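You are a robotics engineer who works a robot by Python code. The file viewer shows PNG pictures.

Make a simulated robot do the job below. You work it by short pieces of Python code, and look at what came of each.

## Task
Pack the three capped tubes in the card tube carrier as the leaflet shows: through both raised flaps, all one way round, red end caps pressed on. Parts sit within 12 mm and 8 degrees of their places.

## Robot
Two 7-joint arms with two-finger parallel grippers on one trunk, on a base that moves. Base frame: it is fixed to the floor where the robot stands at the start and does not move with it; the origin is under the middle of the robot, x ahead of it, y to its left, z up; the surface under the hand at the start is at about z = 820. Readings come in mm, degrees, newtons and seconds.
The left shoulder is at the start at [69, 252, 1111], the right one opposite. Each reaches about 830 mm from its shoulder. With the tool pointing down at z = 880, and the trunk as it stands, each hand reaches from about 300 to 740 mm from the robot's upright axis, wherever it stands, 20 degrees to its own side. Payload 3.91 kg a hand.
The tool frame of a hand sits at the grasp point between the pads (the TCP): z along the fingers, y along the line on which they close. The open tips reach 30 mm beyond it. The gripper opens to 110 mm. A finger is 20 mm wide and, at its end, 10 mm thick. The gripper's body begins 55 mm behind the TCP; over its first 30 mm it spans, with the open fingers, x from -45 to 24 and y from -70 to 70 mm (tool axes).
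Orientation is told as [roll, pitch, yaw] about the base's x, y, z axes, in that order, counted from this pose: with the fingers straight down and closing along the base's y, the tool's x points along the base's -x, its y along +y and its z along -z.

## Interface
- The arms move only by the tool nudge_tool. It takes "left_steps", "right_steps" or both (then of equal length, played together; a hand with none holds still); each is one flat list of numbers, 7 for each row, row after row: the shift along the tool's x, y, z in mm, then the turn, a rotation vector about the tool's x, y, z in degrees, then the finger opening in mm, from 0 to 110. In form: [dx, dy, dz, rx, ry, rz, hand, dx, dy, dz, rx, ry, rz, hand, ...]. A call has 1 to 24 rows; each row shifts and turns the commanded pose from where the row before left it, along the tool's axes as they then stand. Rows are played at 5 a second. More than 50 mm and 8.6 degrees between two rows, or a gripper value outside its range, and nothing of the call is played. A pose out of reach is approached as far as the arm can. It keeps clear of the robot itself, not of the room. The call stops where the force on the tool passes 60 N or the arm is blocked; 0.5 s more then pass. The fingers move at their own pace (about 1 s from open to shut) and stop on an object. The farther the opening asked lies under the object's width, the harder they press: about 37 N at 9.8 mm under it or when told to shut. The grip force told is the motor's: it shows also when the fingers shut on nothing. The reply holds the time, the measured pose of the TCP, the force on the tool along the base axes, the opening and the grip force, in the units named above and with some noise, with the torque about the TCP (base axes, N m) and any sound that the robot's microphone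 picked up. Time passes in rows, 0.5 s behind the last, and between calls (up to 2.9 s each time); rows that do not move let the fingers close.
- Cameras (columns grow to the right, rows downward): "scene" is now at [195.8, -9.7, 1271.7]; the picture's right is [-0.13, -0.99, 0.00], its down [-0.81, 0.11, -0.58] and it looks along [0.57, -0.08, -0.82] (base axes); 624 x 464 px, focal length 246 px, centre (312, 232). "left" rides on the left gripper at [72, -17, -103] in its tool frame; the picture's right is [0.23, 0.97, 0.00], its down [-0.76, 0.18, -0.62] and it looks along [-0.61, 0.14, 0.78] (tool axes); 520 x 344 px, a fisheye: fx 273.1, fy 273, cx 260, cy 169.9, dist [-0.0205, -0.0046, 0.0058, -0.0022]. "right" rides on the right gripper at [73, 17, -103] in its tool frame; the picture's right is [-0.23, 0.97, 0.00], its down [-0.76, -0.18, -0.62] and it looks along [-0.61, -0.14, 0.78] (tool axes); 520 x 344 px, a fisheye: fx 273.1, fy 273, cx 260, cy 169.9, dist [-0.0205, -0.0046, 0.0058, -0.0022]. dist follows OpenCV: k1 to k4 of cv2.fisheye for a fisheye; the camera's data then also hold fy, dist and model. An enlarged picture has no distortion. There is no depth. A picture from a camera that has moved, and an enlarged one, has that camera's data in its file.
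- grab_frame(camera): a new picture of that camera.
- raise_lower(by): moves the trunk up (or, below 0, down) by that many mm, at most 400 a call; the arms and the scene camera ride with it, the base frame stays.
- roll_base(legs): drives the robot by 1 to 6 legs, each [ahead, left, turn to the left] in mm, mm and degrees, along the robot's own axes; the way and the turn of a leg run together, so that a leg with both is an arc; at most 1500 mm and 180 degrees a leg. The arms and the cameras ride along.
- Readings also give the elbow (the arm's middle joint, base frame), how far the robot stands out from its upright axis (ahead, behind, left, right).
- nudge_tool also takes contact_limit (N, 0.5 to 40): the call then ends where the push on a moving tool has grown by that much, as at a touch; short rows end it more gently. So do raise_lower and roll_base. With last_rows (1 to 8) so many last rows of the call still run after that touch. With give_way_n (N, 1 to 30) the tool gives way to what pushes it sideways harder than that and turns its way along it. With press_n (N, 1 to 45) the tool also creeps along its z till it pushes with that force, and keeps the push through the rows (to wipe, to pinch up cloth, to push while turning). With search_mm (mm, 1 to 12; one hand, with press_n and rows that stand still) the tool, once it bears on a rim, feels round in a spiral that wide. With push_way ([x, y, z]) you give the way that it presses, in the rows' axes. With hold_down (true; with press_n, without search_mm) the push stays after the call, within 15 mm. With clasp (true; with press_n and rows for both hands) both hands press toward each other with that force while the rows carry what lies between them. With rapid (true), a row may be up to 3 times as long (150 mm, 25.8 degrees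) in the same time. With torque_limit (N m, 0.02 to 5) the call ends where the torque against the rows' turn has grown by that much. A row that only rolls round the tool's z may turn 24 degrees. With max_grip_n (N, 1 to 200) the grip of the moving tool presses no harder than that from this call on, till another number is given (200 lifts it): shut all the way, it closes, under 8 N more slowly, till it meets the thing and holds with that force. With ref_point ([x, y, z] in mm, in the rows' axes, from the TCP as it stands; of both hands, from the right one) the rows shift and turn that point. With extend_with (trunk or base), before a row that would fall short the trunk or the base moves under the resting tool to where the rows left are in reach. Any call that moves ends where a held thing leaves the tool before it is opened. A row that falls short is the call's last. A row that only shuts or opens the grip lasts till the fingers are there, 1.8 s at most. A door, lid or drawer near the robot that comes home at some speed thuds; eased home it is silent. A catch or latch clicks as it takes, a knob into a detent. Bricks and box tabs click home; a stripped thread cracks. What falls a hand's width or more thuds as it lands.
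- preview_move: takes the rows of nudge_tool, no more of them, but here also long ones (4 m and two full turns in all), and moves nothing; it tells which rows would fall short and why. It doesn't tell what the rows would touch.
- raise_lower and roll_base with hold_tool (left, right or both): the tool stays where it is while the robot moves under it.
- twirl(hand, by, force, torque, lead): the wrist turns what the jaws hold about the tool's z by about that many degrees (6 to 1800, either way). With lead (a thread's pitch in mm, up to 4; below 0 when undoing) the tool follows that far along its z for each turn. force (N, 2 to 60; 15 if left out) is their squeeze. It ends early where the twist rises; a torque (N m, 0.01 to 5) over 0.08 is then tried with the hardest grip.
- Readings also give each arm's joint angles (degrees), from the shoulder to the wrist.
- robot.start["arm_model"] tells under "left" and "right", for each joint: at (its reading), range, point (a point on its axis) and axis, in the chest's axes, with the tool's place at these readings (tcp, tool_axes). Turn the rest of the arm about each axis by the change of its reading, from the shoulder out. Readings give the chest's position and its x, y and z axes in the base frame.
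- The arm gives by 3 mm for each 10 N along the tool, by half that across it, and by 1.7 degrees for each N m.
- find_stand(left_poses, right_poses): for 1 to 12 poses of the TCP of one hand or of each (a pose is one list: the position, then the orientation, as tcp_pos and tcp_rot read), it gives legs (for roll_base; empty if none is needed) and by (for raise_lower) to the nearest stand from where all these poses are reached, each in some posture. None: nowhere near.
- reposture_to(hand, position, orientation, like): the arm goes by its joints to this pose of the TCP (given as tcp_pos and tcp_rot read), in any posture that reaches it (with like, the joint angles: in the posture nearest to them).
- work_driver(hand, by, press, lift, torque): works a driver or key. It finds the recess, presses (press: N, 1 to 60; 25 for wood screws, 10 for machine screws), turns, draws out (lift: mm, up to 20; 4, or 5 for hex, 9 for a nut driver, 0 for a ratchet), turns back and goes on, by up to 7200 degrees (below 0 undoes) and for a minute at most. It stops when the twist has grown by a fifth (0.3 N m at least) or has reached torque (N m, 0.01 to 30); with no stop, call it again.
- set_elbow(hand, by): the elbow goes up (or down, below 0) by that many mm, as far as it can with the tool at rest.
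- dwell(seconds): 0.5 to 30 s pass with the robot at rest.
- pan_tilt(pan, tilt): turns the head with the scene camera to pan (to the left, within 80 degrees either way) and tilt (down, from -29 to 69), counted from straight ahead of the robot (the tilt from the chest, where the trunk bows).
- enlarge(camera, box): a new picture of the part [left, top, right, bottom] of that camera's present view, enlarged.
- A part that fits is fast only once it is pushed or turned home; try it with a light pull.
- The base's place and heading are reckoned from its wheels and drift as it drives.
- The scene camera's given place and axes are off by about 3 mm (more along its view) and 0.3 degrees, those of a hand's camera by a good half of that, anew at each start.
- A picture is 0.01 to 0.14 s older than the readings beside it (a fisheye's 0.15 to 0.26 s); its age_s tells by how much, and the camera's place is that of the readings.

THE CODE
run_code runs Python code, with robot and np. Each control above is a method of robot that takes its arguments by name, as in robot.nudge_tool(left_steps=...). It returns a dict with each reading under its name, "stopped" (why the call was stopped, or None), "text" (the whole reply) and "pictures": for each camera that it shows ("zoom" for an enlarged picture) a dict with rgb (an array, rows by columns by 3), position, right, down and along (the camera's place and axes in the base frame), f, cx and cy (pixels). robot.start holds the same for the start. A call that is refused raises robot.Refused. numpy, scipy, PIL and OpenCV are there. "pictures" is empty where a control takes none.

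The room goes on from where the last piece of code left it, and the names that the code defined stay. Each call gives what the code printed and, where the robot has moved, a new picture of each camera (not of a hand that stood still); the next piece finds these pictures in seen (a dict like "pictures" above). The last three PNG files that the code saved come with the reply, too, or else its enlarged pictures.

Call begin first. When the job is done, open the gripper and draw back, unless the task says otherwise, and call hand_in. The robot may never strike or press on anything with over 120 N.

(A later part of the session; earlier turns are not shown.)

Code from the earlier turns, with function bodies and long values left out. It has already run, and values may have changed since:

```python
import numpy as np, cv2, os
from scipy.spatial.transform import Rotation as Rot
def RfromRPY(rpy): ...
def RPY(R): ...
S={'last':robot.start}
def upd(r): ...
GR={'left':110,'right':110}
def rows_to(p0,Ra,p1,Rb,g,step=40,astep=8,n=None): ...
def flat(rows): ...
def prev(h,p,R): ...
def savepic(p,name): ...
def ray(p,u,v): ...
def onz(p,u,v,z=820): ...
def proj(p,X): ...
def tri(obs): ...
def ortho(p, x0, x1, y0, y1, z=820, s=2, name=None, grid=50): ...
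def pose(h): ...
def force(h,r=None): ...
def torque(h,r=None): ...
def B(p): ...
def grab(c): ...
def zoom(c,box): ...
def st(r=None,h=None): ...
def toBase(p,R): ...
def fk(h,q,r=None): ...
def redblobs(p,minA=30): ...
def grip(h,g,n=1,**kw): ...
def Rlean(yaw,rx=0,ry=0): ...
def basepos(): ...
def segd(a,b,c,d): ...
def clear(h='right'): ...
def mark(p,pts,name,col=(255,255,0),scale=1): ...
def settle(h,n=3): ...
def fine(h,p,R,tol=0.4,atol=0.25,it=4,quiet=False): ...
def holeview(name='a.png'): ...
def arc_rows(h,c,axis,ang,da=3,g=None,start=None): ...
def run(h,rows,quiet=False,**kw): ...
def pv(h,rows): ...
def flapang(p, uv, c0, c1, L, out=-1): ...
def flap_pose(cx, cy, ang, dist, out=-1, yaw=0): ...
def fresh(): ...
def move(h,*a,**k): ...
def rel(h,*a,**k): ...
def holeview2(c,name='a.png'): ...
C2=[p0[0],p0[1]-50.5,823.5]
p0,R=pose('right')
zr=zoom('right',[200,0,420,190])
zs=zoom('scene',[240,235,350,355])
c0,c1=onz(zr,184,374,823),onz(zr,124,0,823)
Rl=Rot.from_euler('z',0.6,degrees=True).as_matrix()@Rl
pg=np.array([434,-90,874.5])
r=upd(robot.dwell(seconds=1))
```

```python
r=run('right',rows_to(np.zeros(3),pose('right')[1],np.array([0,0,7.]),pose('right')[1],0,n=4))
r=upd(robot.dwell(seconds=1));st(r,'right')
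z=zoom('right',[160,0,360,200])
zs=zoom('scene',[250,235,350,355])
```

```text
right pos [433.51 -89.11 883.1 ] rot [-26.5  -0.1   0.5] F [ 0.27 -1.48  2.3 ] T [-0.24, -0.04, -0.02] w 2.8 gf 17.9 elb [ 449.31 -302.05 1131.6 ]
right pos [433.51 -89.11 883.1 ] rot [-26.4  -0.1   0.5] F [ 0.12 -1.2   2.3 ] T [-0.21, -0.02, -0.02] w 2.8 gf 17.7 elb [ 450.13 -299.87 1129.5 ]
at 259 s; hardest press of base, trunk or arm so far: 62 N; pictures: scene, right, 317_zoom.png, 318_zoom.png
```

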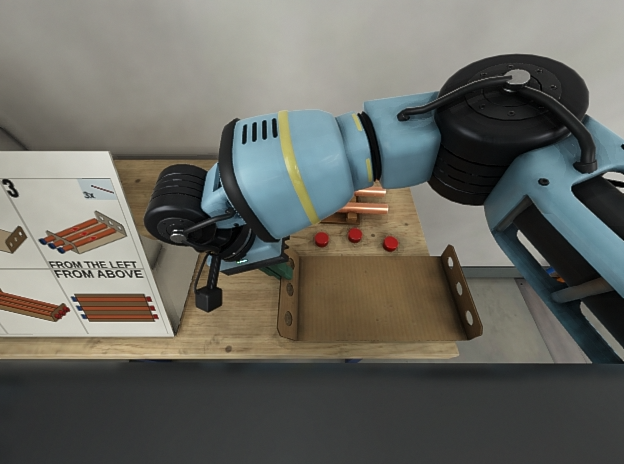

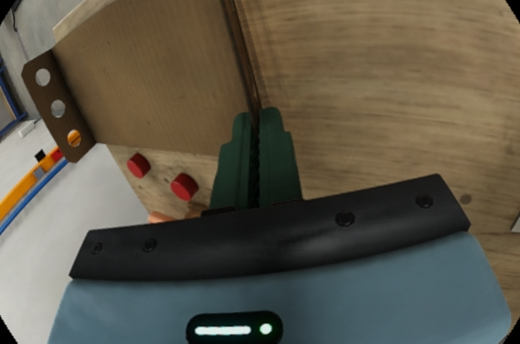

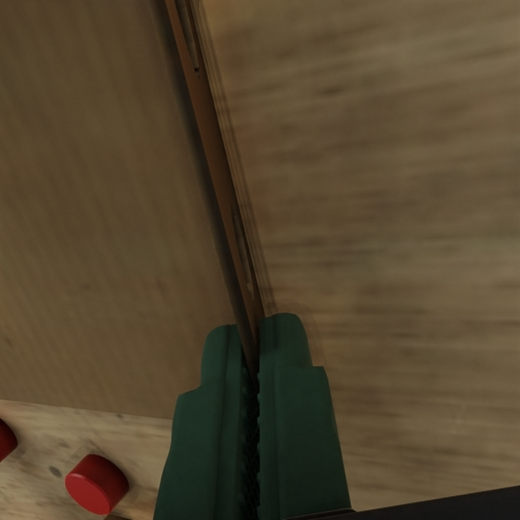

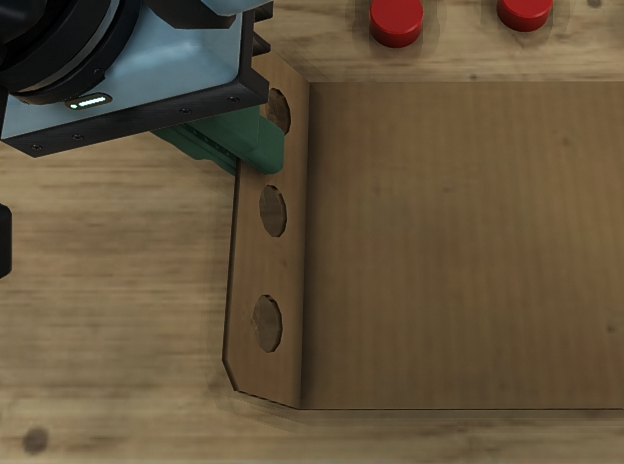

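```python
r=run('right',rows_to(np.zeros(3),pose('right')[1],np.array([0,0,2.]),pose('right')[1],0,n=2),max_grip_n=28)
fresh()
C2=[434,-120.3,823.5];ax=[np.cos(np.radians(.5)),np.sin(np.radians(.5)),0]
r=run('right',arc_rows('right',C2,ax,30,2),contact_limit=12)
if not r['stopped']:
    fresh();a=RPY(pose('right')[1])[0]
    r=run('right',arc_rows('right',C2,ax,31.5-a,1.5),contact_limit=12)
r=upd(robot.dwell(seconds=3));st(r,'right')
```

```text
right pos [433.15 -89.38 883.6 ] rot [-25.9  -0.1   0.4] F [0.22 0.45 0.6 ] T [-0.1, -0.02, -0.01] w 2.4 gf 37.3 elb [ 448.57 -303.   1129.5 ]
right pos [ 433.6  -123.96  890.5 ] rot [ 3.7 -0.1  0.7] F [-1.37 -0.86  0.  ] T [-0.05, 0.05, 0.05] w 2.4 gf 36.4 elb [ 461.35 -440.25 1114.2 ]
right pos [ 434.28 -156.47  881.6 ] rot [31.6 -0.1  0.9] F [ 0.06  0.21 -0.7 ] T [-0.07, -0.05, 0.01] w 2.4 gf 36.9 elb [ 414.05 -561.99 1064.1 ]
right pos [ 434.22 -156.69  881.5 ] rot [31.6 -0.1  0.9] F [-0.07 -0.72 -0.3 ] T [-0.08, 0.01, 0.0] w 2.4 gf 37.0 elb [ 414.05 -561.99 1064.1 ]
at 271 s; hardest press of base, trunk or arm so far: 62 N; pictures: scene, right
```

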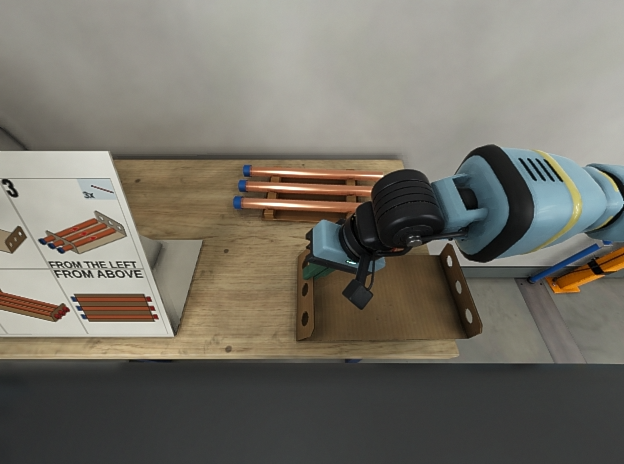

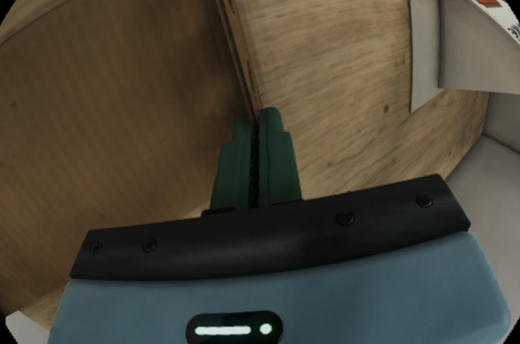

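```python
fresh()
r=run('right',arc_rows('right',C2,ax,-28,3))
r=rel('right',[-3,40,0],step=8)
r=rel('right',[0,0,-1.5])
r=grip('right',36,3)
r=rel('right',[0,0,50],step=15)
r=move('right',[440,-125,935],[0,0,0],g=100)
robot.dwell(seconds=3)
zr=zoom('right',[200,0,420,190])
zs=zoom('scene',[225,235,335,355])
```

```text
right pos [ 435.11 -123.89  890.4 ] rot [3.7 0.2 0.6] F [ 0.14  0.33 -0.9 ] T [-0.01, -0.0, -0.03] w 2.4 gf 37.1 elb [ 459.96 -441.52 1119.2 ]
right pos [431.89 -81.98 891.3 ] rot [3.7 0.2 0.5] F [ 0.01 -0.61  0.3 ] T [0.01, -0.01, -0.02] w 2.4 gf 36.5 elb [ 464.72 -402.62 1116.6 ]
right pos [431.45 -81.76 890.6 ] rot [3.8 0.1 0.6] F [-0.45  0.22  2.5 ] T [-0.03, -0.08, -0.02] w 2.4 gf 37.3 elb [ 464.01 -398.79 1115.9 ]
right pos [432.07 -83.47 889.8 ] rot [3.8 0.1 0.5] F [-0.48 -0.7  -0.2 ] T [0.0, -0.01, -0.01] w 36.4 gf 0.1 elb [ 463.84 -402.28 1114.6 ]
right pos [432.11 -83.16 940.2 ] rot [3.7 0.  0.7] F [ 0.42 -0.63 -0.3 ] T [0.03, 0.03, 0.02] w 36.4 gf 0.0 elb [ 459.97 -400.04 1144.3 ]
right pos [ 439.69 -124.47  934.2 ] rot [ 0.1  0.2 -0.1] F [-0.76 -0.85 -0.2 ] T [0.01, 0.02, 0.01] w 100.4 gf 0.1 elb [ 457.57 -432.91 1146.3 ]
at 284 s; hardest press of base, trunk or arm so far: 62 N; pictures: scene, right, 339_zoom.png, 340_zoom.png
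```

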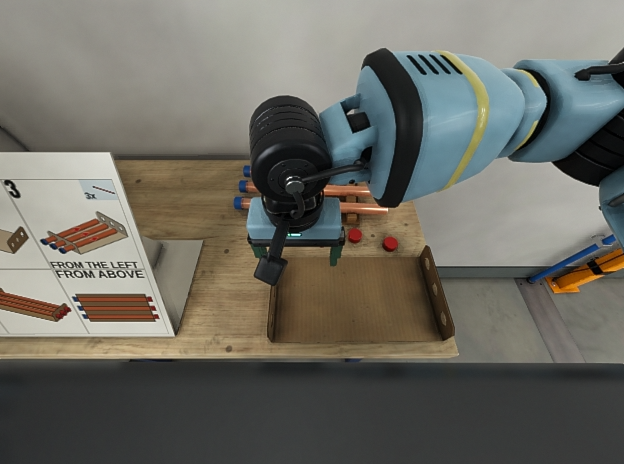

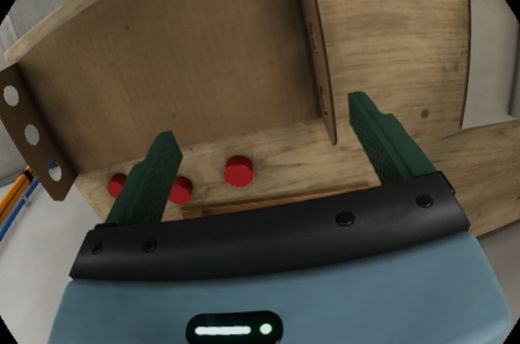

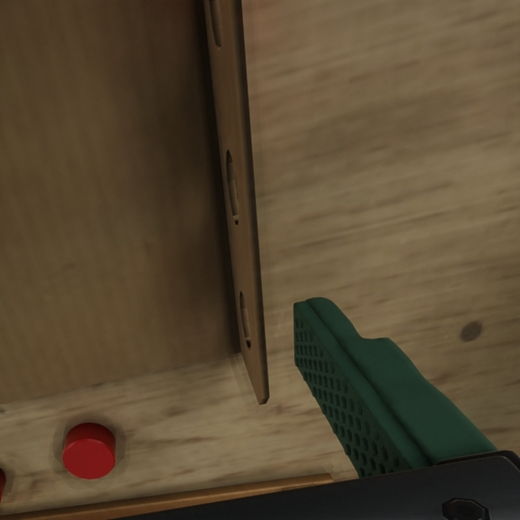

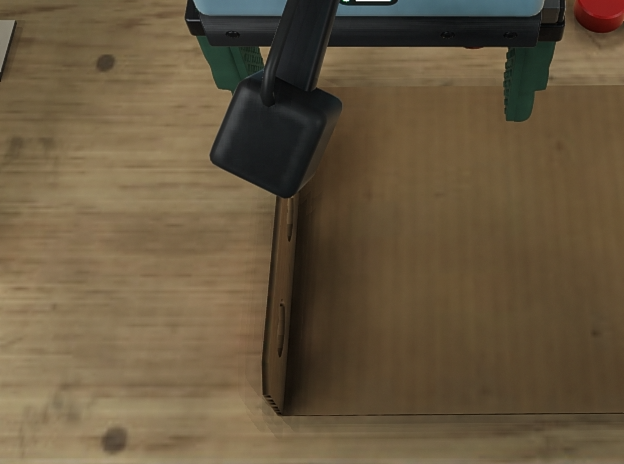

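```python
r=move('right',[450,-240,960],[0,0,0],g=110)
fresh()
zL=zoom('right',[280,0,470,190]);savepic(zL,'a.png')
zR=zoom('right',[60,20,250,210]);savepic(zR,'b.png')
zs=zoom('scene',[250,235,470,355]);savepic(zs,'c.png')
```

```text
right pos [ 449.82 -241.16  961.6 ] rot [ 0.1  0.2 -0.1] F [ 0.23 -0.16 -0.7 ] T [0.01, -0.03, 0.02] w 109.9 gf 0.1 elb [ 424.69 -549.06 1155.5 ]
at 286 s; hardest press of base, trunk or arm so far: 62 N; pictures: scene, right, a.png, b.png, c.png
```

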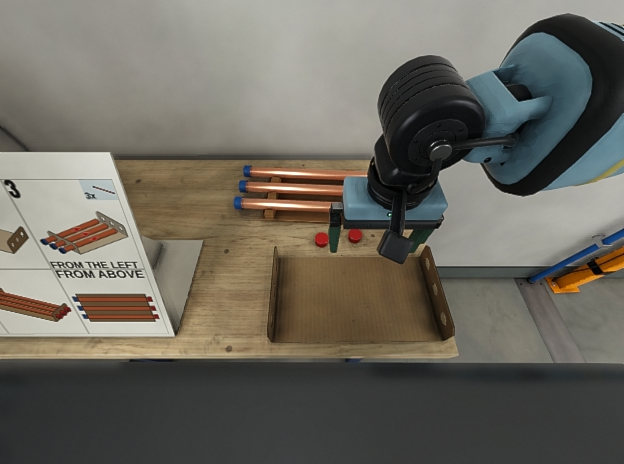

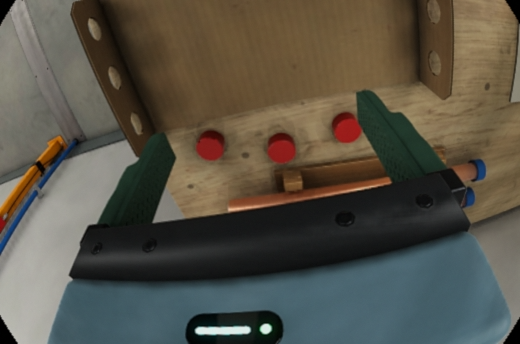

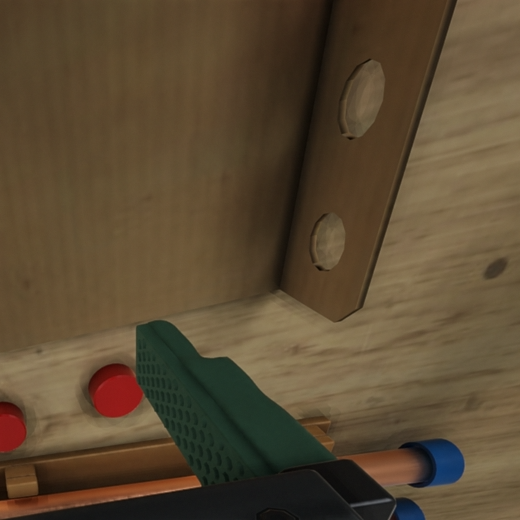

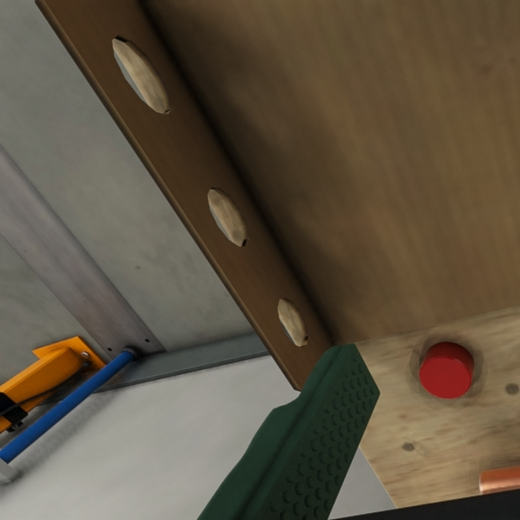

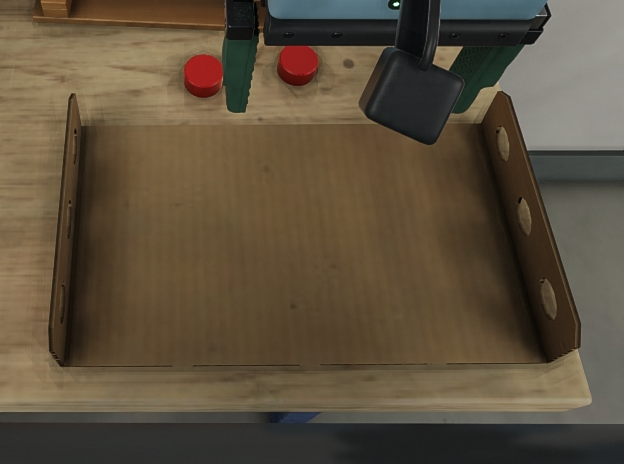

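```python
c0,c1=onz(zL,280,290,823),onz(zL,331,0,823);print('L',c0,c1)
print(flapang(zL,(358,308),c0,c1,58.5,1),flapang(zL,(452,0),c0,c1,58.5,1))
for uv in [(328,241.5),(362,98.5)]: print(flapang(zL,uv,c0,c1,30.3,1))
c0,c1=onz(zR,336,345,823),onz(zR,141,0,823);print('R',c0,c1)
print(flapang(zR,(297,385),c0,c1,58.5),flapang(zR,(39,0),c0,c1,58.5))
for uv in [(141,75.5),(227.5,217),(292.5,322)]: print(flapang(zR,uv,c0,c1,30.3))
print([onz(zs,*uv,823) for uv in [(81,126),(64,366),(481,124),(548,363)]])
zt=zoom('scene',[220,150,400,230])
```

```text
L [487.9 -79.7 823. ] [376.84 -82.14 823.  ]
[(91.9, array([476.2, -81.9, 881.5])), (-17.2, array([517.1, -23.2, 805.7]))] [(90.6, array([384.9, -82.5, 881.5])), (-15.3, array([387.9, -25.5, 807.6]))]
[(92.2, array([456.7, -81.5, 853.3])), (-24.9, array([472.8, -52.5, 810.3]))]
[(91.1, array([407.1, -82. , 853.3])), (-23.6, array([413.1, -53.6, 810.9]))]
R [ 489.71 -366.06  823.  ] [ 337.93 -367.15  823.  ]
[(97.3, array([ 477.6, -358.8,  881. ])), (-24.5, array([ 522.6, -419.1,  798.7]))] [(96.1, array([ 340.8, -360.9,  881.2])), (-22.9, array([ 324.8, -421.1,  800.3]))]
[(96.1, array([ 360.4, -363.8,  853.1])), (-29.2, array([ 356.8, -393.5,  808.2]))]
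[(96.3, array([ 410.1, -363.3,  853.1])), (-29.5, array([ 417.1, -393. ,  808.1]))]
[(97.1, array([ 459.7, -362.5,  853.1])), (-30.5, array([ 477.4, -392.2,  807.6]))]
[array([485.03, -77.68, 823.  ]), array([325.62, -79.52, 823.  ]), array([ 486.72, -365.56,  823.  ]), array([ 327.33, -367.2 ,  823.  ])]
at 286 s; hardest press of base, trunk or arm so far: 62 N; pictures: 349_zoom.png
```

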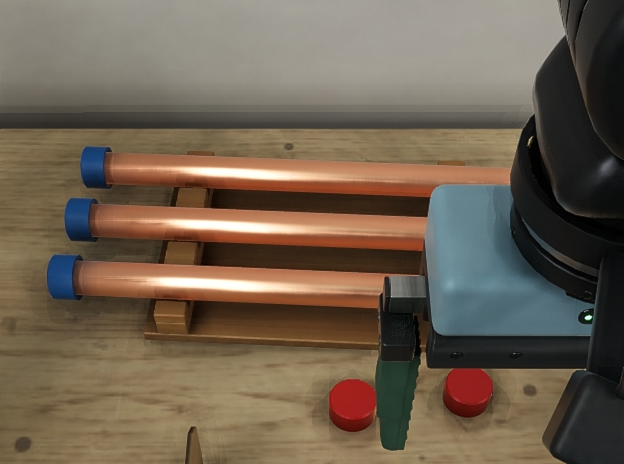

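```python
def diam(p,uv1,uv2,z):
    o,d1=ray(p,*uv1);o,d2=ray(p,*uv2);X=onz(p,(uv1[0]+uv2[0])/2,(uv1[1]+uv2[1])/2,z)
    a=np.array([0,1,0]);n1=np.cross(d1,a);n2=np.cross(d2,a);n1/=np.linalg.norm(n1);n2/=np.linalg.norm(n2)
    return abs(n1@(X-o))+abs(n2@(X-o)),X
print(diam(zt,(250,267.5),(250,302),860),diam(zt,(65,255),(65,299),860))
r=move('right',[610,-170,960],[0,0,0],g=110)
fresh()
pr=grab('right');ps=grab('scene')
ortho(pr,520,760,-360,80,z=860,s=2.5,name='a.png',grid=20)
z1=zoom('right',[30,30,210,210]);savepic(z1,'b.png')
z2=zoom('right',[330,0,510,180]);savepic(z2,'c.png')
```

```text
(np.float64(21.28413484917047), array([ 592.18, -103.09,  860.  ])) (np.float64(27.288773006579248), array([598.38,  12.75, 860.  ]))
right pos [ 608.84 -169.17  959.9 ] rot [-0.2  0.  -0.1] F [-0.41  0.03 -0.4 ] T [0.02, -0.06, 0.0] w 109.9 gf 0.2 elb [ 456.68 -439.18 1146.  ]
at 289 s; hardest press of base, trunk or arm so far: 62 N; pictures: scene, right, a.png, b.png, c.png
```

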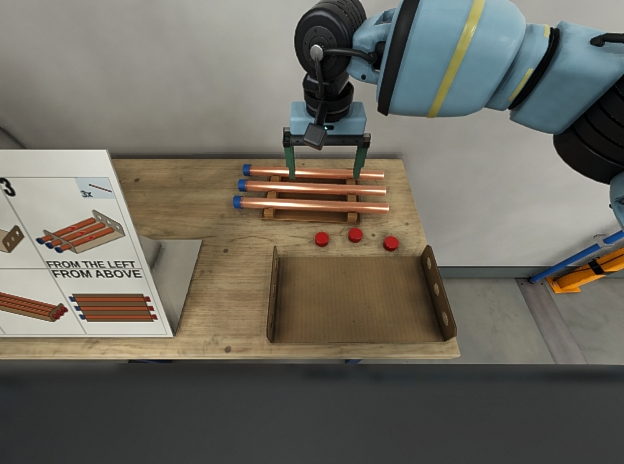

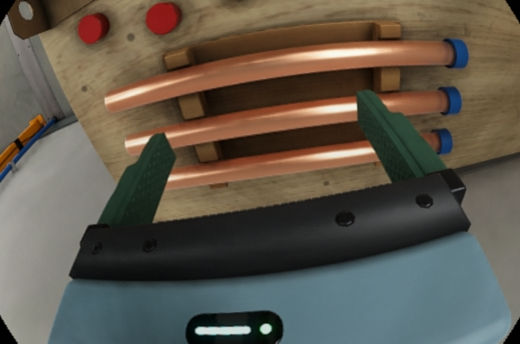

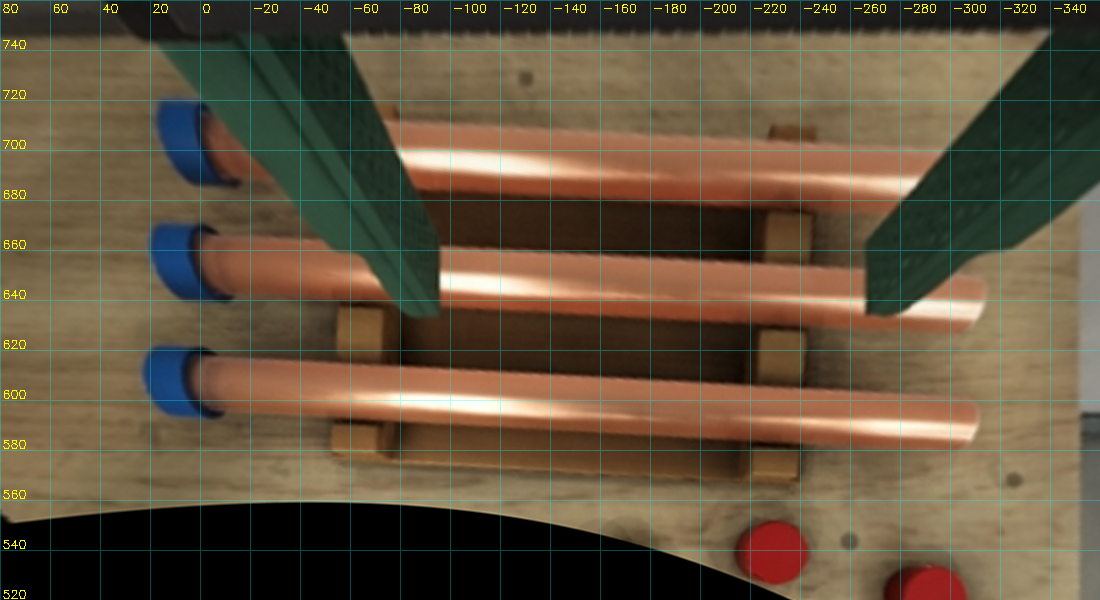

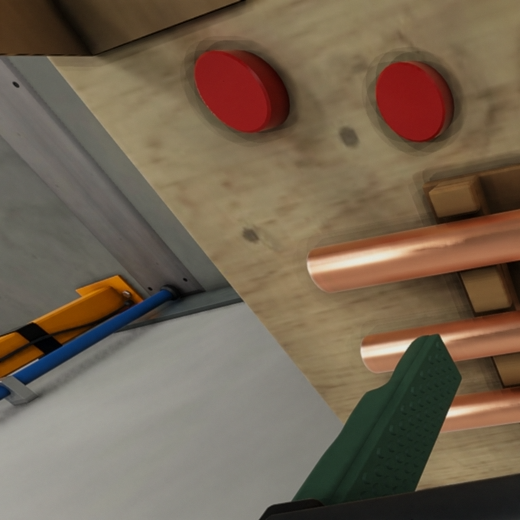

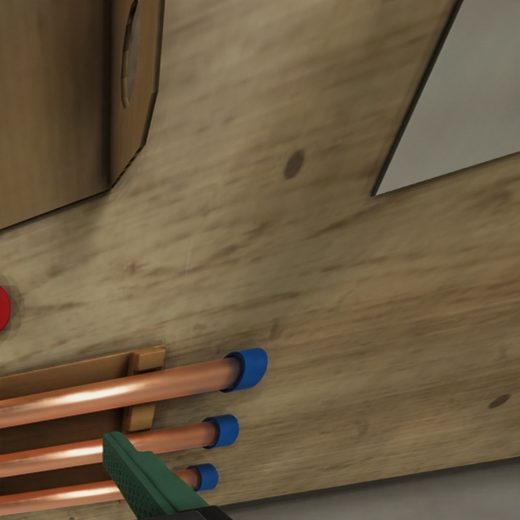

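```python
prA=pr
r=move('right',[540,-260,930],[0,0,0],g=110)
fresh();prB=grab('right')
zB=zoom('right',[100,100,280,240]);savepic(zB,'a.png')
r=move('right',[600,-290,930],[0,0,0],g=110)
fresh();prC=grab('right')
zC=zoom('right',[160,20,340,200]);savepic(zC,'b.png')
zt=zoom('scene',[220,150,400,230]);savepic(zt,'c.png')
```

```text
right pos [ 540.1  -259.97  930.9 ] rot [-0.  -0.3  0. ] F [-0.05  0.3  -0.3 ] T [-0.02, 0.01, 0.03] w 109.9 gf 0.0 elb [ 425.64 -549.8  1134.1 ]
right pos [ 600.02 -291.17  929.1 ] rot [-0.1  0.   0.2] F [ 0.42 -0.63 -0.4 ] T [-0.02, -0.02, 0.02] w 109.9 gf 0.1 elb [ 428.89 -547.57 1132.4 ]
at 293 s; hardest press of base, trunk or arm so far: 62 N; pictures: scene, right, a.png, b.png, c.png
```

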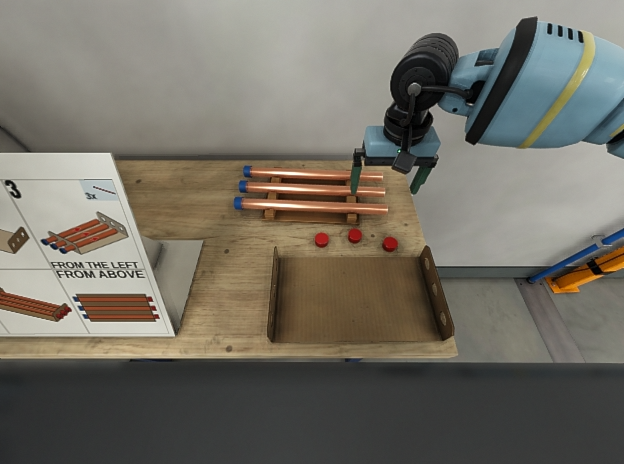

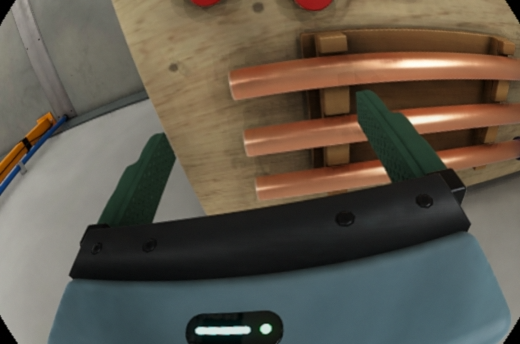

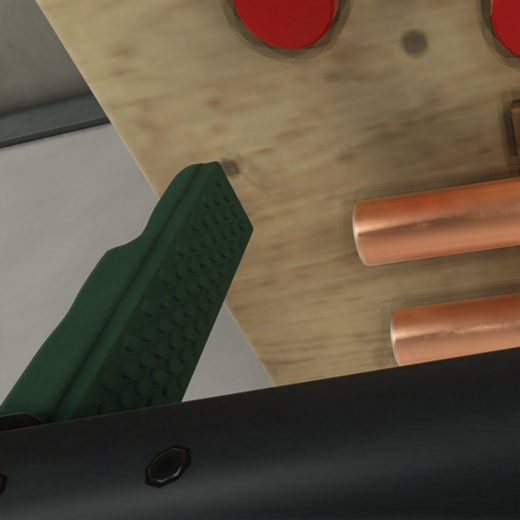

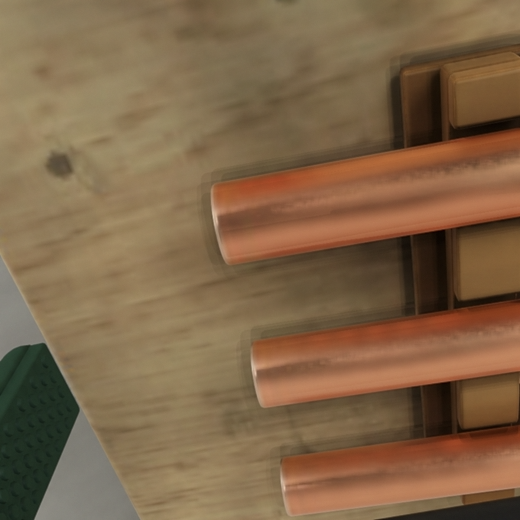

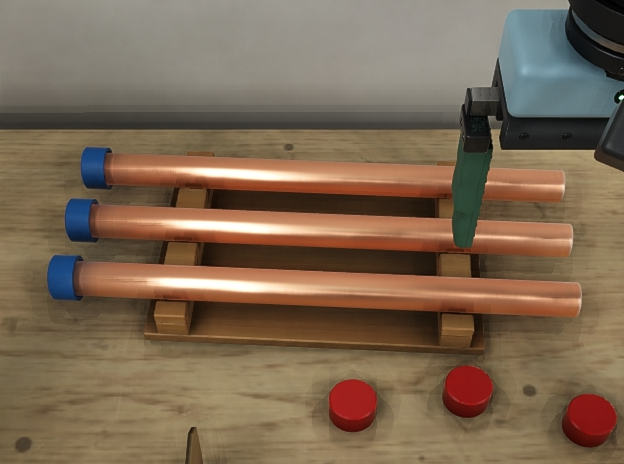

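```python
print('t1 open',tri([(zB,361.5,233.5),(zC,222,223.5),(z1,322,271)]),tri([(zB,361.5,233.5),(zC,222,223.5),(zt,580,299.5)]))
print('t2 open',tri([(zB,397,337.5),(zC,258.5,374),(z1,371,355)]),tri([(zB,397,337.5),(zC,258.5,374),(zt,571,240.5)]))
print('t3 open',tri([(zC,285.5,486.5),(zt,563,186)]))
for z in (850,853,856):
    print(z,diam(zC,(215,182),(229,265),z),[onz(zt,*uv,z) for uv in [(53,277),(70,220),(85,167.5)]],onz(z2,258,367,z))
```

```text
t1 open (array([ 591.14, -308.45,  852.82]), [0.5, 1.1, 1.5]) (array([ 591.23, -309.55,  849.36]), [1.4, 0.9, 1.8])
t2 open (array([ 640.69, -311.29,  853.03]), [0.8, 1.0, 1.7]) (array([ 640.72, -311.94,  850.25]), [1.2, 0.8, 2.0])
t3 open (array([ 690.68, -314.91,  849.88]), [1.1, 1.1])
850 (np.float64(22.153150183993517), array([ 591.05, -308.55,  850.  ])) [array([607.23,  24.65, 850.  ]), array([656.98,  21.73, 850.  ]), array([707.41,  19.23, 850.  ])] [611.37  25.46 850.  ]
853 (np.float64(21.789983787534595), array([ 590.02, -307.98,  853.  ])) [array([604.72,  23.44, 853.  ]), array([654.11,  20.53, 853.  ]), array([704.18,  18.05, 853.  ])] [610.32  22.94 853.  ]
856 (np.float64(21.426817391075687), array([ 588.98, -307.41,  856.  ])) [array([602.2 ,  22.22, 856.  ]), array([651.24,  19.34, 856.  ]), array([700.95,  16.88, 856.  ])] [609.28  20.41 856.  ]
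at 293 s; hardest press of base, trunk or arm so far: 62 N; pictures: none, as the robot has not moved
```

```python
rp=[toBase([602,-104,869.5],[0,0,-93]),toBase([702,-110,869.5],Rlean(-93,0,-12)),toBase([702,-110,930],Rlean(-93,0,-12)),toBase([358,-590,871],[0,0,90]),toBase([458,-590,871],[0,0,90]),toBase([358,-230,871],[0,0,90]),toBase([458,-230,871],[0,0,90])]
print(robot.find_stand(right_poses=rp,left_poses=[toBase([432,-80,875],[0,0,0])]*len(rp))['text'])
print(Rlean(-93,0,-12)[:,2])
r=move('right',[470,-400,960],[0,0,0],g=30)
r=prev('left',[440,-80,1000],[0,0,0])
```

```text
legs: [[75.0, 75.0, 0.0]]
by: 100.0
[ 0.21  0.   -0.98]
right pos [ 471.68 -399.01  961.1 ] rot [-0.2  0.   0. ] F [ 0.53 -0.11 -0.2 ] T [-0.02, -0.0, 0.03] w 56.0 gf 0.1 elb [ 319.35 -667.01 1143.7 ]
every row is in reach
at 295 s; hardest press of base, trunk or arm so far: 62 N; pictures: scene, right
```

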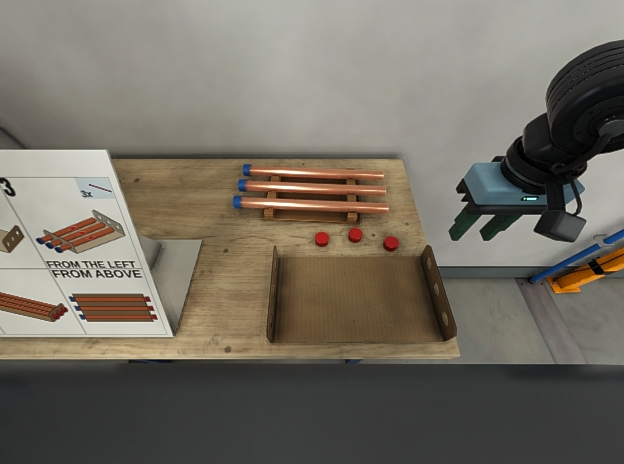

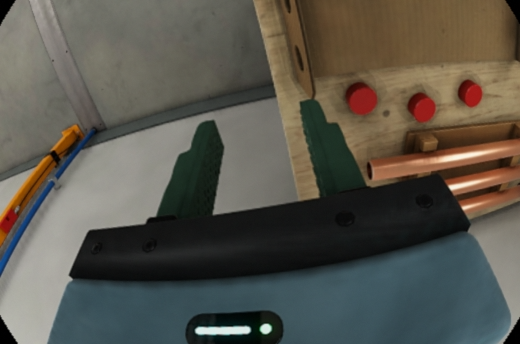

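```python
def pvw(h,wps,step=200,astep=45):
    p0,Ra=pose(h);rows=[];idx=[]
    for p,R in wps:
        if np.shape(R)==(3,): R=RfromRPY(R)
        rows+=rows_to(p0,Ra,np.array(p,float),R,GR[h],step,astep);p0,Ra=np.array(p,float),R;idx.append(len(rows))
    r=robot.preview_move(**{h+'_steps':flat(rows)});print(idx,r['text'])
for xx,ln in((602,0),(652,0),(702,0),(702,-15)):
    pvw('right',[([xx,-104,930],Rlean(-93,0,ln)),([xx,-104,869.5],Rlean(-93,0,ln))])
for xx in (358,458):
    pvw('right',[([602,-104,930],[0,0,-93]),([500,-500,960],[0,0,-93]),([480,-560,960],[0,0,-180]),([xx,-590,930],[0,0,90]),([xx,-590,871],[0,0,90]),([xx,-230,871],[0,0,90])])
```

```text
[3, 4] every row is in reach
[3, 4] every row is in reach
[3, 4] right hand would fall short: row 3, 4 (row 3: the arm would meet the robot's body; short by 7.0 mm and 2.0 degrees; the last pose is in reach with the trunk moved by -50.0 mm; with extend_with the robot looks for a place from which the rows are in reach)
[3, 4] every row is in reach
[3, 6, 8, 11, 12, 14] right hand would fall short: row 13, 14 (row 13: joint 4 at its end (1 is at the shoulder); short by 87.0 mm and 0.0 degrees; another posture of the arm reaches the last pose; with extend_with the robot looks for a place from which the rows are in reach)
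[3, 6, 8, 11, 12, 14] every row is in reach
at 295 s; hardest press of base, trunk or arm so far: 62 N; pictures: scene
```

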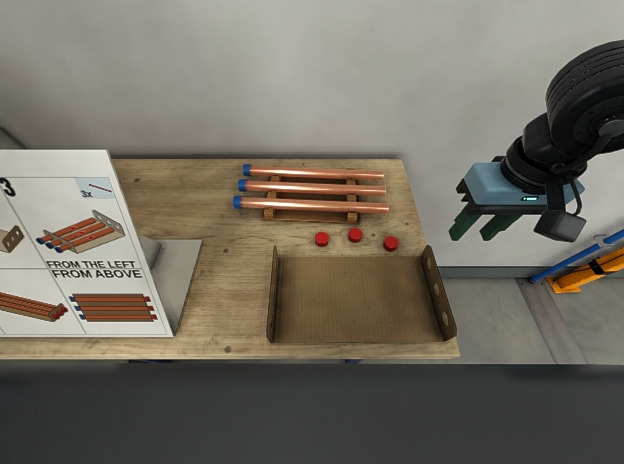

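```python
r=upd(robot.raise_lower(by=70));st(r);print(r['chest position'],r['chest axes'],r['stands out'])
for xx,ln in((602,0),(652,0),(652,-12),(702,-20)):
    pvw('right',[([xx,-104,930],Rlean(-93,0,ln)),([xx,-104,869.5],Rlean(-93,0,ln))])
for xx in (358,408):
    pvw('right',[([602,-104,930],[0,0,-93]),([500,-500,960],[0,0,-93]),([480,-560,960],[0,0,-180]),([xx,-590,930],[0,0,90]),([xx,-590,871],[0,0,90]),([xx,-400,871],[0,0,90]),([xx,-230,871],[0,0,90])])
```

```text
left pos [ 473.56  240.54 1258.4 ] rot [0.1 0.3 0. ] F [ 0.2   0.04 -0.8 ] T [-0.02, -0.01, 0.0] w 109.9 gf 0.0 elb [ 239.69  385.81 1305.  ]
right pos [ 470.6  -399.21 1030.7 ] rot [0.1 0.3 0.1] F [0.24 0.35 0.1 ] T [-0.01, -0.02, -0.01] w 29.7 gf 0.1 elb [ 319.68 -653.83 1135.4 ]
[63.0, -160.2, 1194.3] [[0.9164, -0.1682, -0.3633], [0.1805, 0.9836, -0.0001], [0.3573, -0.0655, 0.9317]] [467.0, 280.0, 605.0, 582.0]
[3, 4] every row is in reach
[3, 4] every row is in reach
[3, 4] every row is in reach
[3, 4] every row is in reach
[3, 6, 8, 11, 12, 13, 14] right hand would fall short: row 14 (row 14: joint 6, 7 at its end (1 is at the shoulder); short by 11.0 mm and 0.0 degrees; another posture of the arm reaches the last pose; with extend_with the robot looks for a place from which the rows are in reach)
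[3, 6, 8, 11, 12, 13, 14] every row is in reach
at 297 s; hardest press of base, trunk or arm so far: 62 N; pictures: scene, right, left
```

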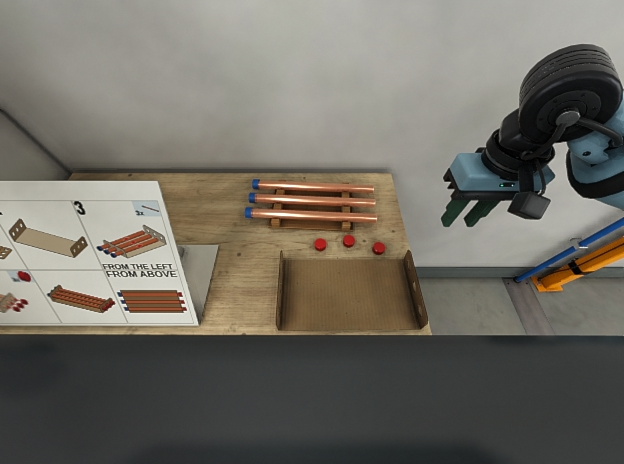

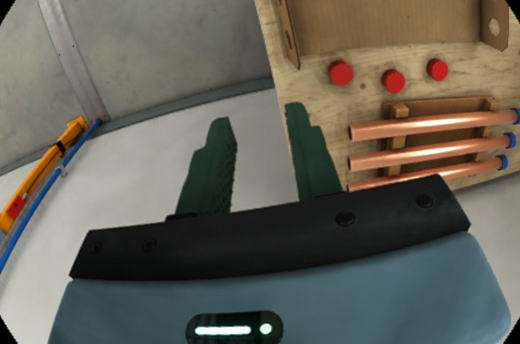

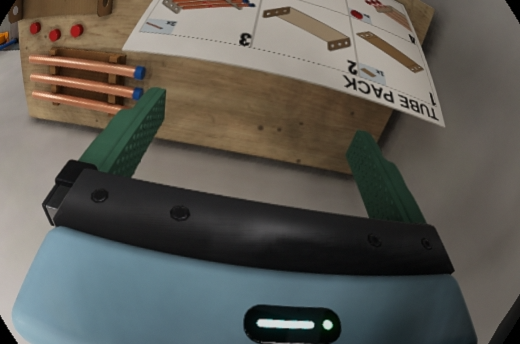

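```python
LC=np.array([486,88,1086.]);LB=np.array([336,88,825.])
def clear(h='right'):
    pts,t,T=fk(h,S['last'][h+'_joint angles'])
    out={}
    n=np.cross(LC-LB,[0,1,0]);n/=np.linalg.norm(n)
    a_,b_=np.meshgrid(np.linspace(0,1,31),np.linspace(0,415,42))
    G=LB+(LC-LB)*a_.reshape(-1,1)+np.array([0,1,0])*b_.reshape(-1,1)
    for nm,(a,b) in dict(upper=(pts[1],pts[3]),fore=(pts[3],pts[5]),hand=(pts[5],t-T[:,2]*55)).items():
        A=a+(b-a)*np.linspace(0,1,30)[:,None]
        out[nm]=round(np.min(np.linalg.norm(A[:,None]-G[None],axis=2)))
    print('clear',out,'wrist',pts[5].round(),'elbow',pts[3].round())
r=move('left',[450,60,1220],[0,0,0],g=24);clear('left')
r=move('left',[420,-70,1170],[0,0,0]);clear('left')
r=move('left',[395,-80,1070],[0,0,0]);clear('left')
r=move('left',[385,-80,1000],[0,0,0]);clear('left')
```

```text
left pos [ 449.44   58.39 1221.3 ] rot [-0.2  0.1  0.1] F [-0.24 -0.35  0.5 ] T [-0.03, -0.02, -0.03] w 24.5 gf 0.0 elb [ 303.8   324.57 1348.1 ]
clear {'upper': 319, 'fore': 313, 'hand': 195} wrist [ 448.   60. 1410.] elbow [ 303.  325. 1349.]
left pos [ 420.65  -68.9  1170.2 ] rot [ 0.3 -0.3 -0.4] F [-0.04  0.2  -0.4 ] T [0.0, 0.0, 0.02] w 24.5 gf 0.1 elb [ 358.54  232.95 1373.1 ]
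clear {'upper': 307, 'fore': 296, 'hand': 220} wrist [ 419.  -69. 1361.] elbow [ 357.  233. 1373.]
left pos [ 396.18  -80.71 1070.  ] rot [ 0.3 -0.   0.2] F [ 0.55 -1.32  0.2 ] T [0.01, 0.02, 0.02] w 24.5 gf 0.0 elb [ 383.84  215.84 1338.4 ]
clear {'upper': 271, 'fore': 231, 'hand': 195} wrist [ 397.  -82. 1259.] elbow [ 386.  216. 1340.]
left pos [385.53 -79.21 999.3 ] rot [-0.3  0.1 -0.2] F [0.29 1.17 0.1 ] T [0.0, -0.02, 0.0] w 24.5 gf 0.0 elb [ 404.4   205.78 1310.7 ]
clear {'upper': 239, 'fore': 187, 'hand': 182} wrist [ 385.  -78. 1190.] elbow [ 403.  205. 1311.]
at 303 s; hardest press of base, trunk or arm so far: 62 N; pictures: scene, left
```

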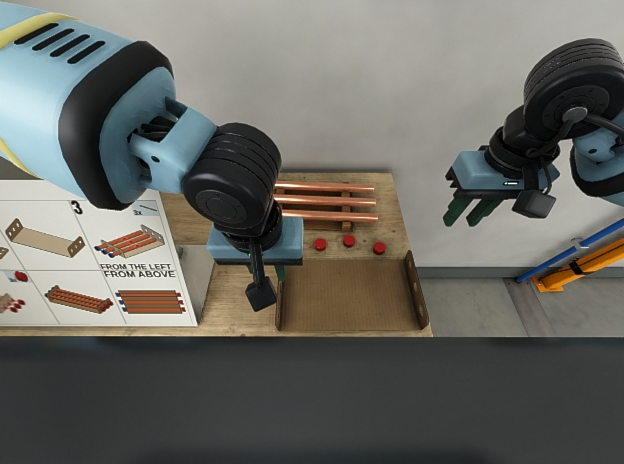

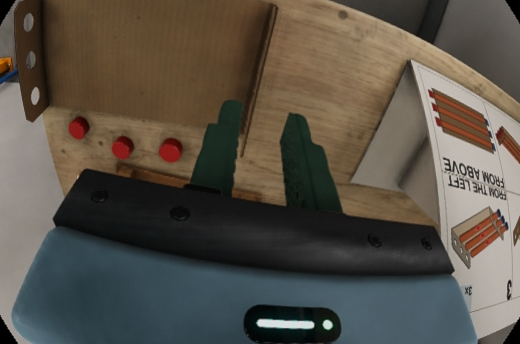

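```python
r=move('left',[432,-80,925],[0,0,0]);clear('left')
fresh()
z=zoom('left',[170,0,350,180]);savepic(z,'b.png')
ortho(z,340,500,-120,-40,z=881.5,s=5,name='a.png',grid=10)
```

```text
left pos [431.33 -80.56 924.9 ] rot [ 0.1 -0.1  0.2] F [ 0.65 -0.79  0.2 ] T [0.01, 0.02, -0.02] w 24.5 gf 0.0 elb [ 422.61  192.96 1261.3 ]
clear {'upper': 187, 'fore': 122, 'hand': 169} wrist [ 431.  -82. 1116.] elbow [ 423.  190. 1262.]
at 305 s; hardest press of base, trunk or arm so far: 62 N; pictures: scene, left, b.png, a.png
```

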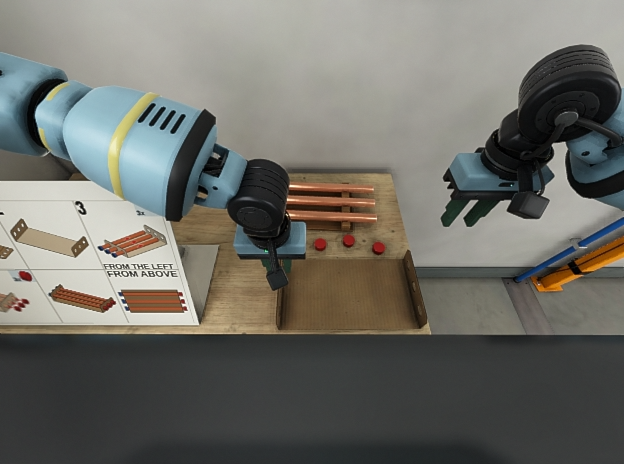

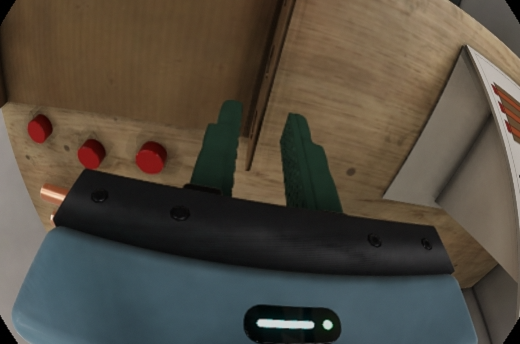

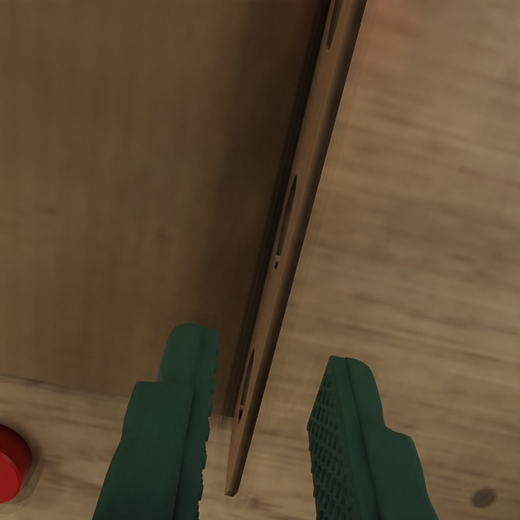

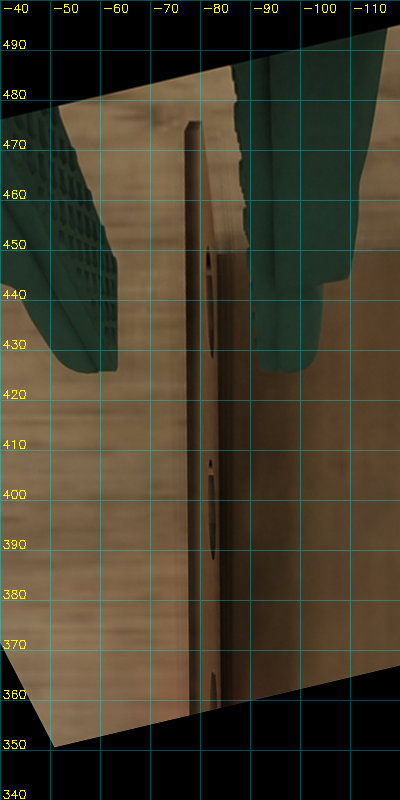

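```python
r=move('left',[432.5,-78.7,882],[0,0,0.4],step=8,contact_limit=4)
r=grip('left',0,4,max_grip_n=30)
r=upd(robot.dwell(seconds=1));st(r,'left');clear('left')
r=move('right',[434,-357,930],Rlean(0,-6),g=22)
fresh()
z=zoom('right',[170,0,350,180]);savepic(z,'b.png')
ortho(z,340,500,-400,-320,z=881.2,s=5,name='a.png',grid=10)
```

```text
left pos [434.76 -80.44 881.6 ] rot [ 0.1 -0.1  0.2] F [ 0.25 -0.26 -0.8 ] T [0.01, -0.01, 0.0] w 24.5 gf 0.0 elb [ 430.52  184.75 1234.7 ]
left pos [434.78 -80.54 881.6 ] rot [ 0.1 -0.1  0.2] F [-0.2  -0.04  0.  ] T [0.0, 0.0, 0.03] w 2.5 gf 29.9 elb [ 431.51  184.32 1234.2 ]
left pos [434.78 -80.54 881.6 ] rot [ 0.1 -0.1  0.2] F [ 0.01 -0.61 -0.5 ] T [-0.04, -0.07, -0.03] w 2.5 gf 30.6 elb [ 429.53  181.32 1234.5 ]
clear {'upper': 157, 'fore': 93, 'hand': 168} wrist [ 434.  -80. 1071.] elbow [ 431.  182. 1233.]
right pos [ 433.76 -357.47  930.4 ] rot [-6.  -0.3  0.1] F [ 0.27 -0.36  0.2 ] T [0.03, 0.02, -0.02] w 21.8 gf 0.0 elb [ 332.7  -629.48 1099.3 ]
at 313 s; hardest press of base, trunk or arm so far: 62 N; pictures: scene, right, left, b.png, a.png
```

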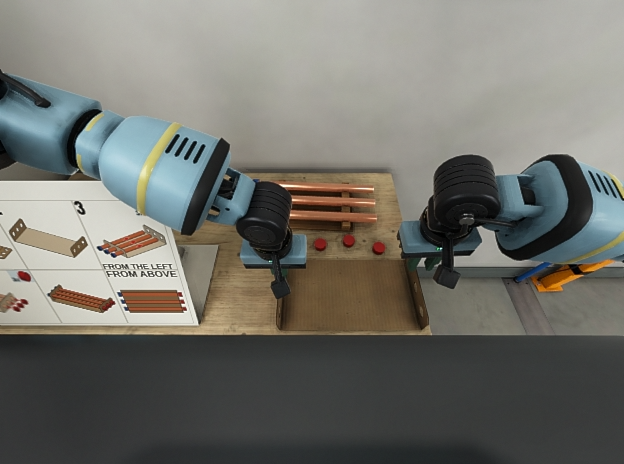

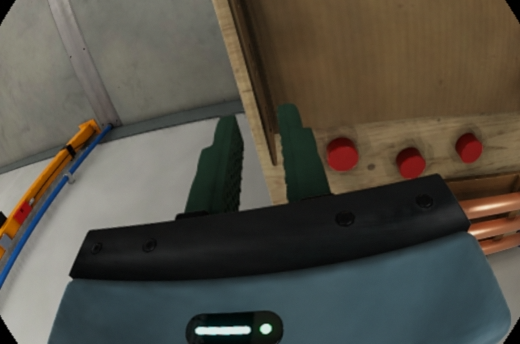

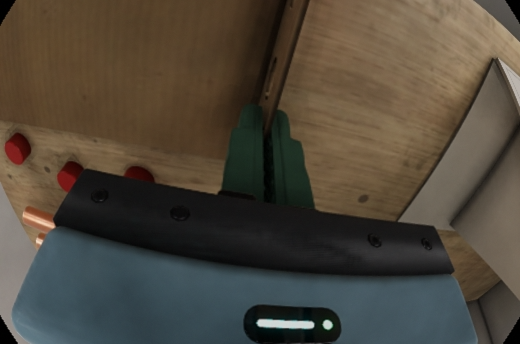

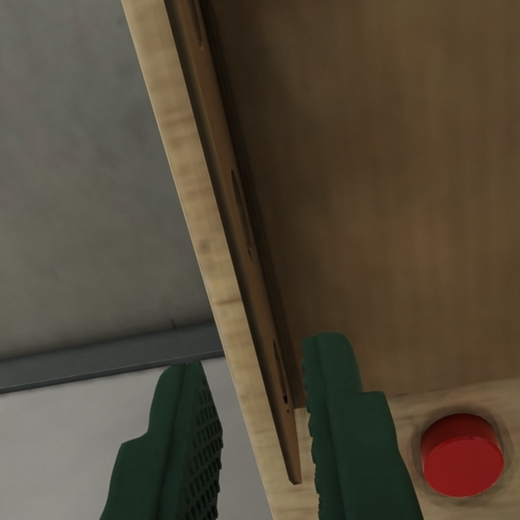

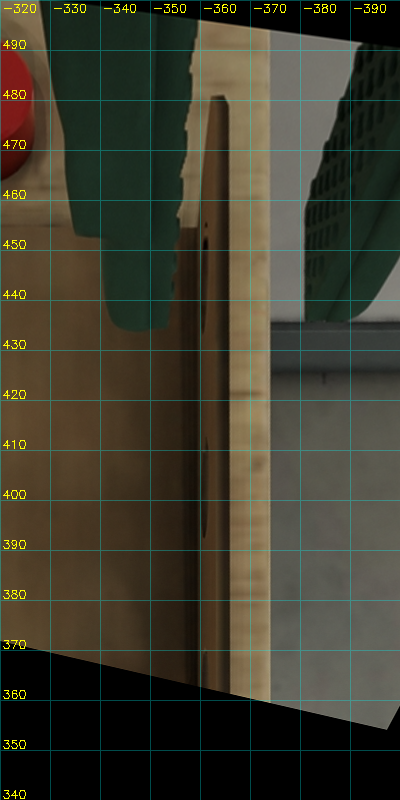

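```python
r=move('right',[436,-364.0,882],Rlean(0.2,-6),step=8,contact_limit=4)
r=grip('right',0,4,max_grip_n=15)
fresh()
C1=[436,-370.3,822]
r=run('right',arc_rows('right',C1,[1,0,0],35,2.5),contact_limit=12)
r=upd(robot.dwell(seconds=2));st(r)
fresh();a=RPY(pose('right')[1])[0]
r=run('right',arc_rows('right',C1,[1,0,0],6-a,3))
r=grip('right',36,3)
r=move('right',[436,-355,935],[0,0,0],step=15)
robot.dwell(seconds=2);fresh()
z=zoom('right',[170,0,350,180]);savepic(z,'b.png')
ortho(z,340,500,-400,-320,z=881.4,s=5,name='a.png',grid=10)
```

```text
right pos [ 436.06 -364.47  882.6 ] rot [-5.9 -0.2  0.1] F [-0.12 -0.43  0.2 ] T [0.0, 0.04, 0.01] w 21.8 gf 0.1 elb [ 321.11 -632.83 1085.7 ]
right pos [ 435.77 -364.02  882.5 ] rot [-5.9 -0.1  0.1] F [ 0.38  1.8  -0.6 ] T [0.09, -0.0, 0.03] w 2.7 gf 15.3 elb [ 321.11 -632.83 1085.7 ]
right pos [ 436.08 -400.05  875.3 ] rot [29.  -0.2  0.2] F [0.35 0.88 0.7 ] T [0.02, 0.03, -0.03] w 2.7 gf 15.7 elb [ 219.75 -701.56 1109.5 ]
left pos [434.82 -80.73 881.6 ] rot [-0.1 -0.1  0.2] F [ 0.04 -1.31  1.1 ] T [-0.09, -0.01, -0.01] w 2.5 gf 30.2 elb [ 431.39  186.64 1234.5 ]
right pos [ 436.04 -399.85  875.4 ] rot [29.  -0.2  0.2] F [ 0.88 -0.35  2.1 ] T [0.05, 0.03, -0.04] w 2.7 gf 15.2 elb [ 219.75 -701.56 1109.5 ]
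right pos [ 435.68 -377.35  882.5 ] rot [ 5.9  0.  -0.1] F [-0.12  2.32  1.4 ] T [0.14, -0.05, 0.0] w 2.7 gf 15.4 elb [ 280.8  -666.36 1090.1 ]
right pos [ 436.85 -378.76  881.4 ] rot [ 5.8  0.  -0.1] F [ 0.33 -0.14  0.6 ] T [-0.01, -0.02, 0.0] w 35.8 gf 0.0 elb [ 285.81 -664.83 1090.7 ]
right pos [ 434.96 -354.61  934.9 ] rot [ 0.1 -0.2  0.1] F [ 0.09 -0.49  1.1 ] T [0.01, -0.01, -0.01] w 35.8 gf 0.0 elb [ 319.37 -642.71 1103.6 ]
at 332 s; hardest press of base, trunk or arm so far: 62 N; pictures: scene, right, b.png, a.png
```

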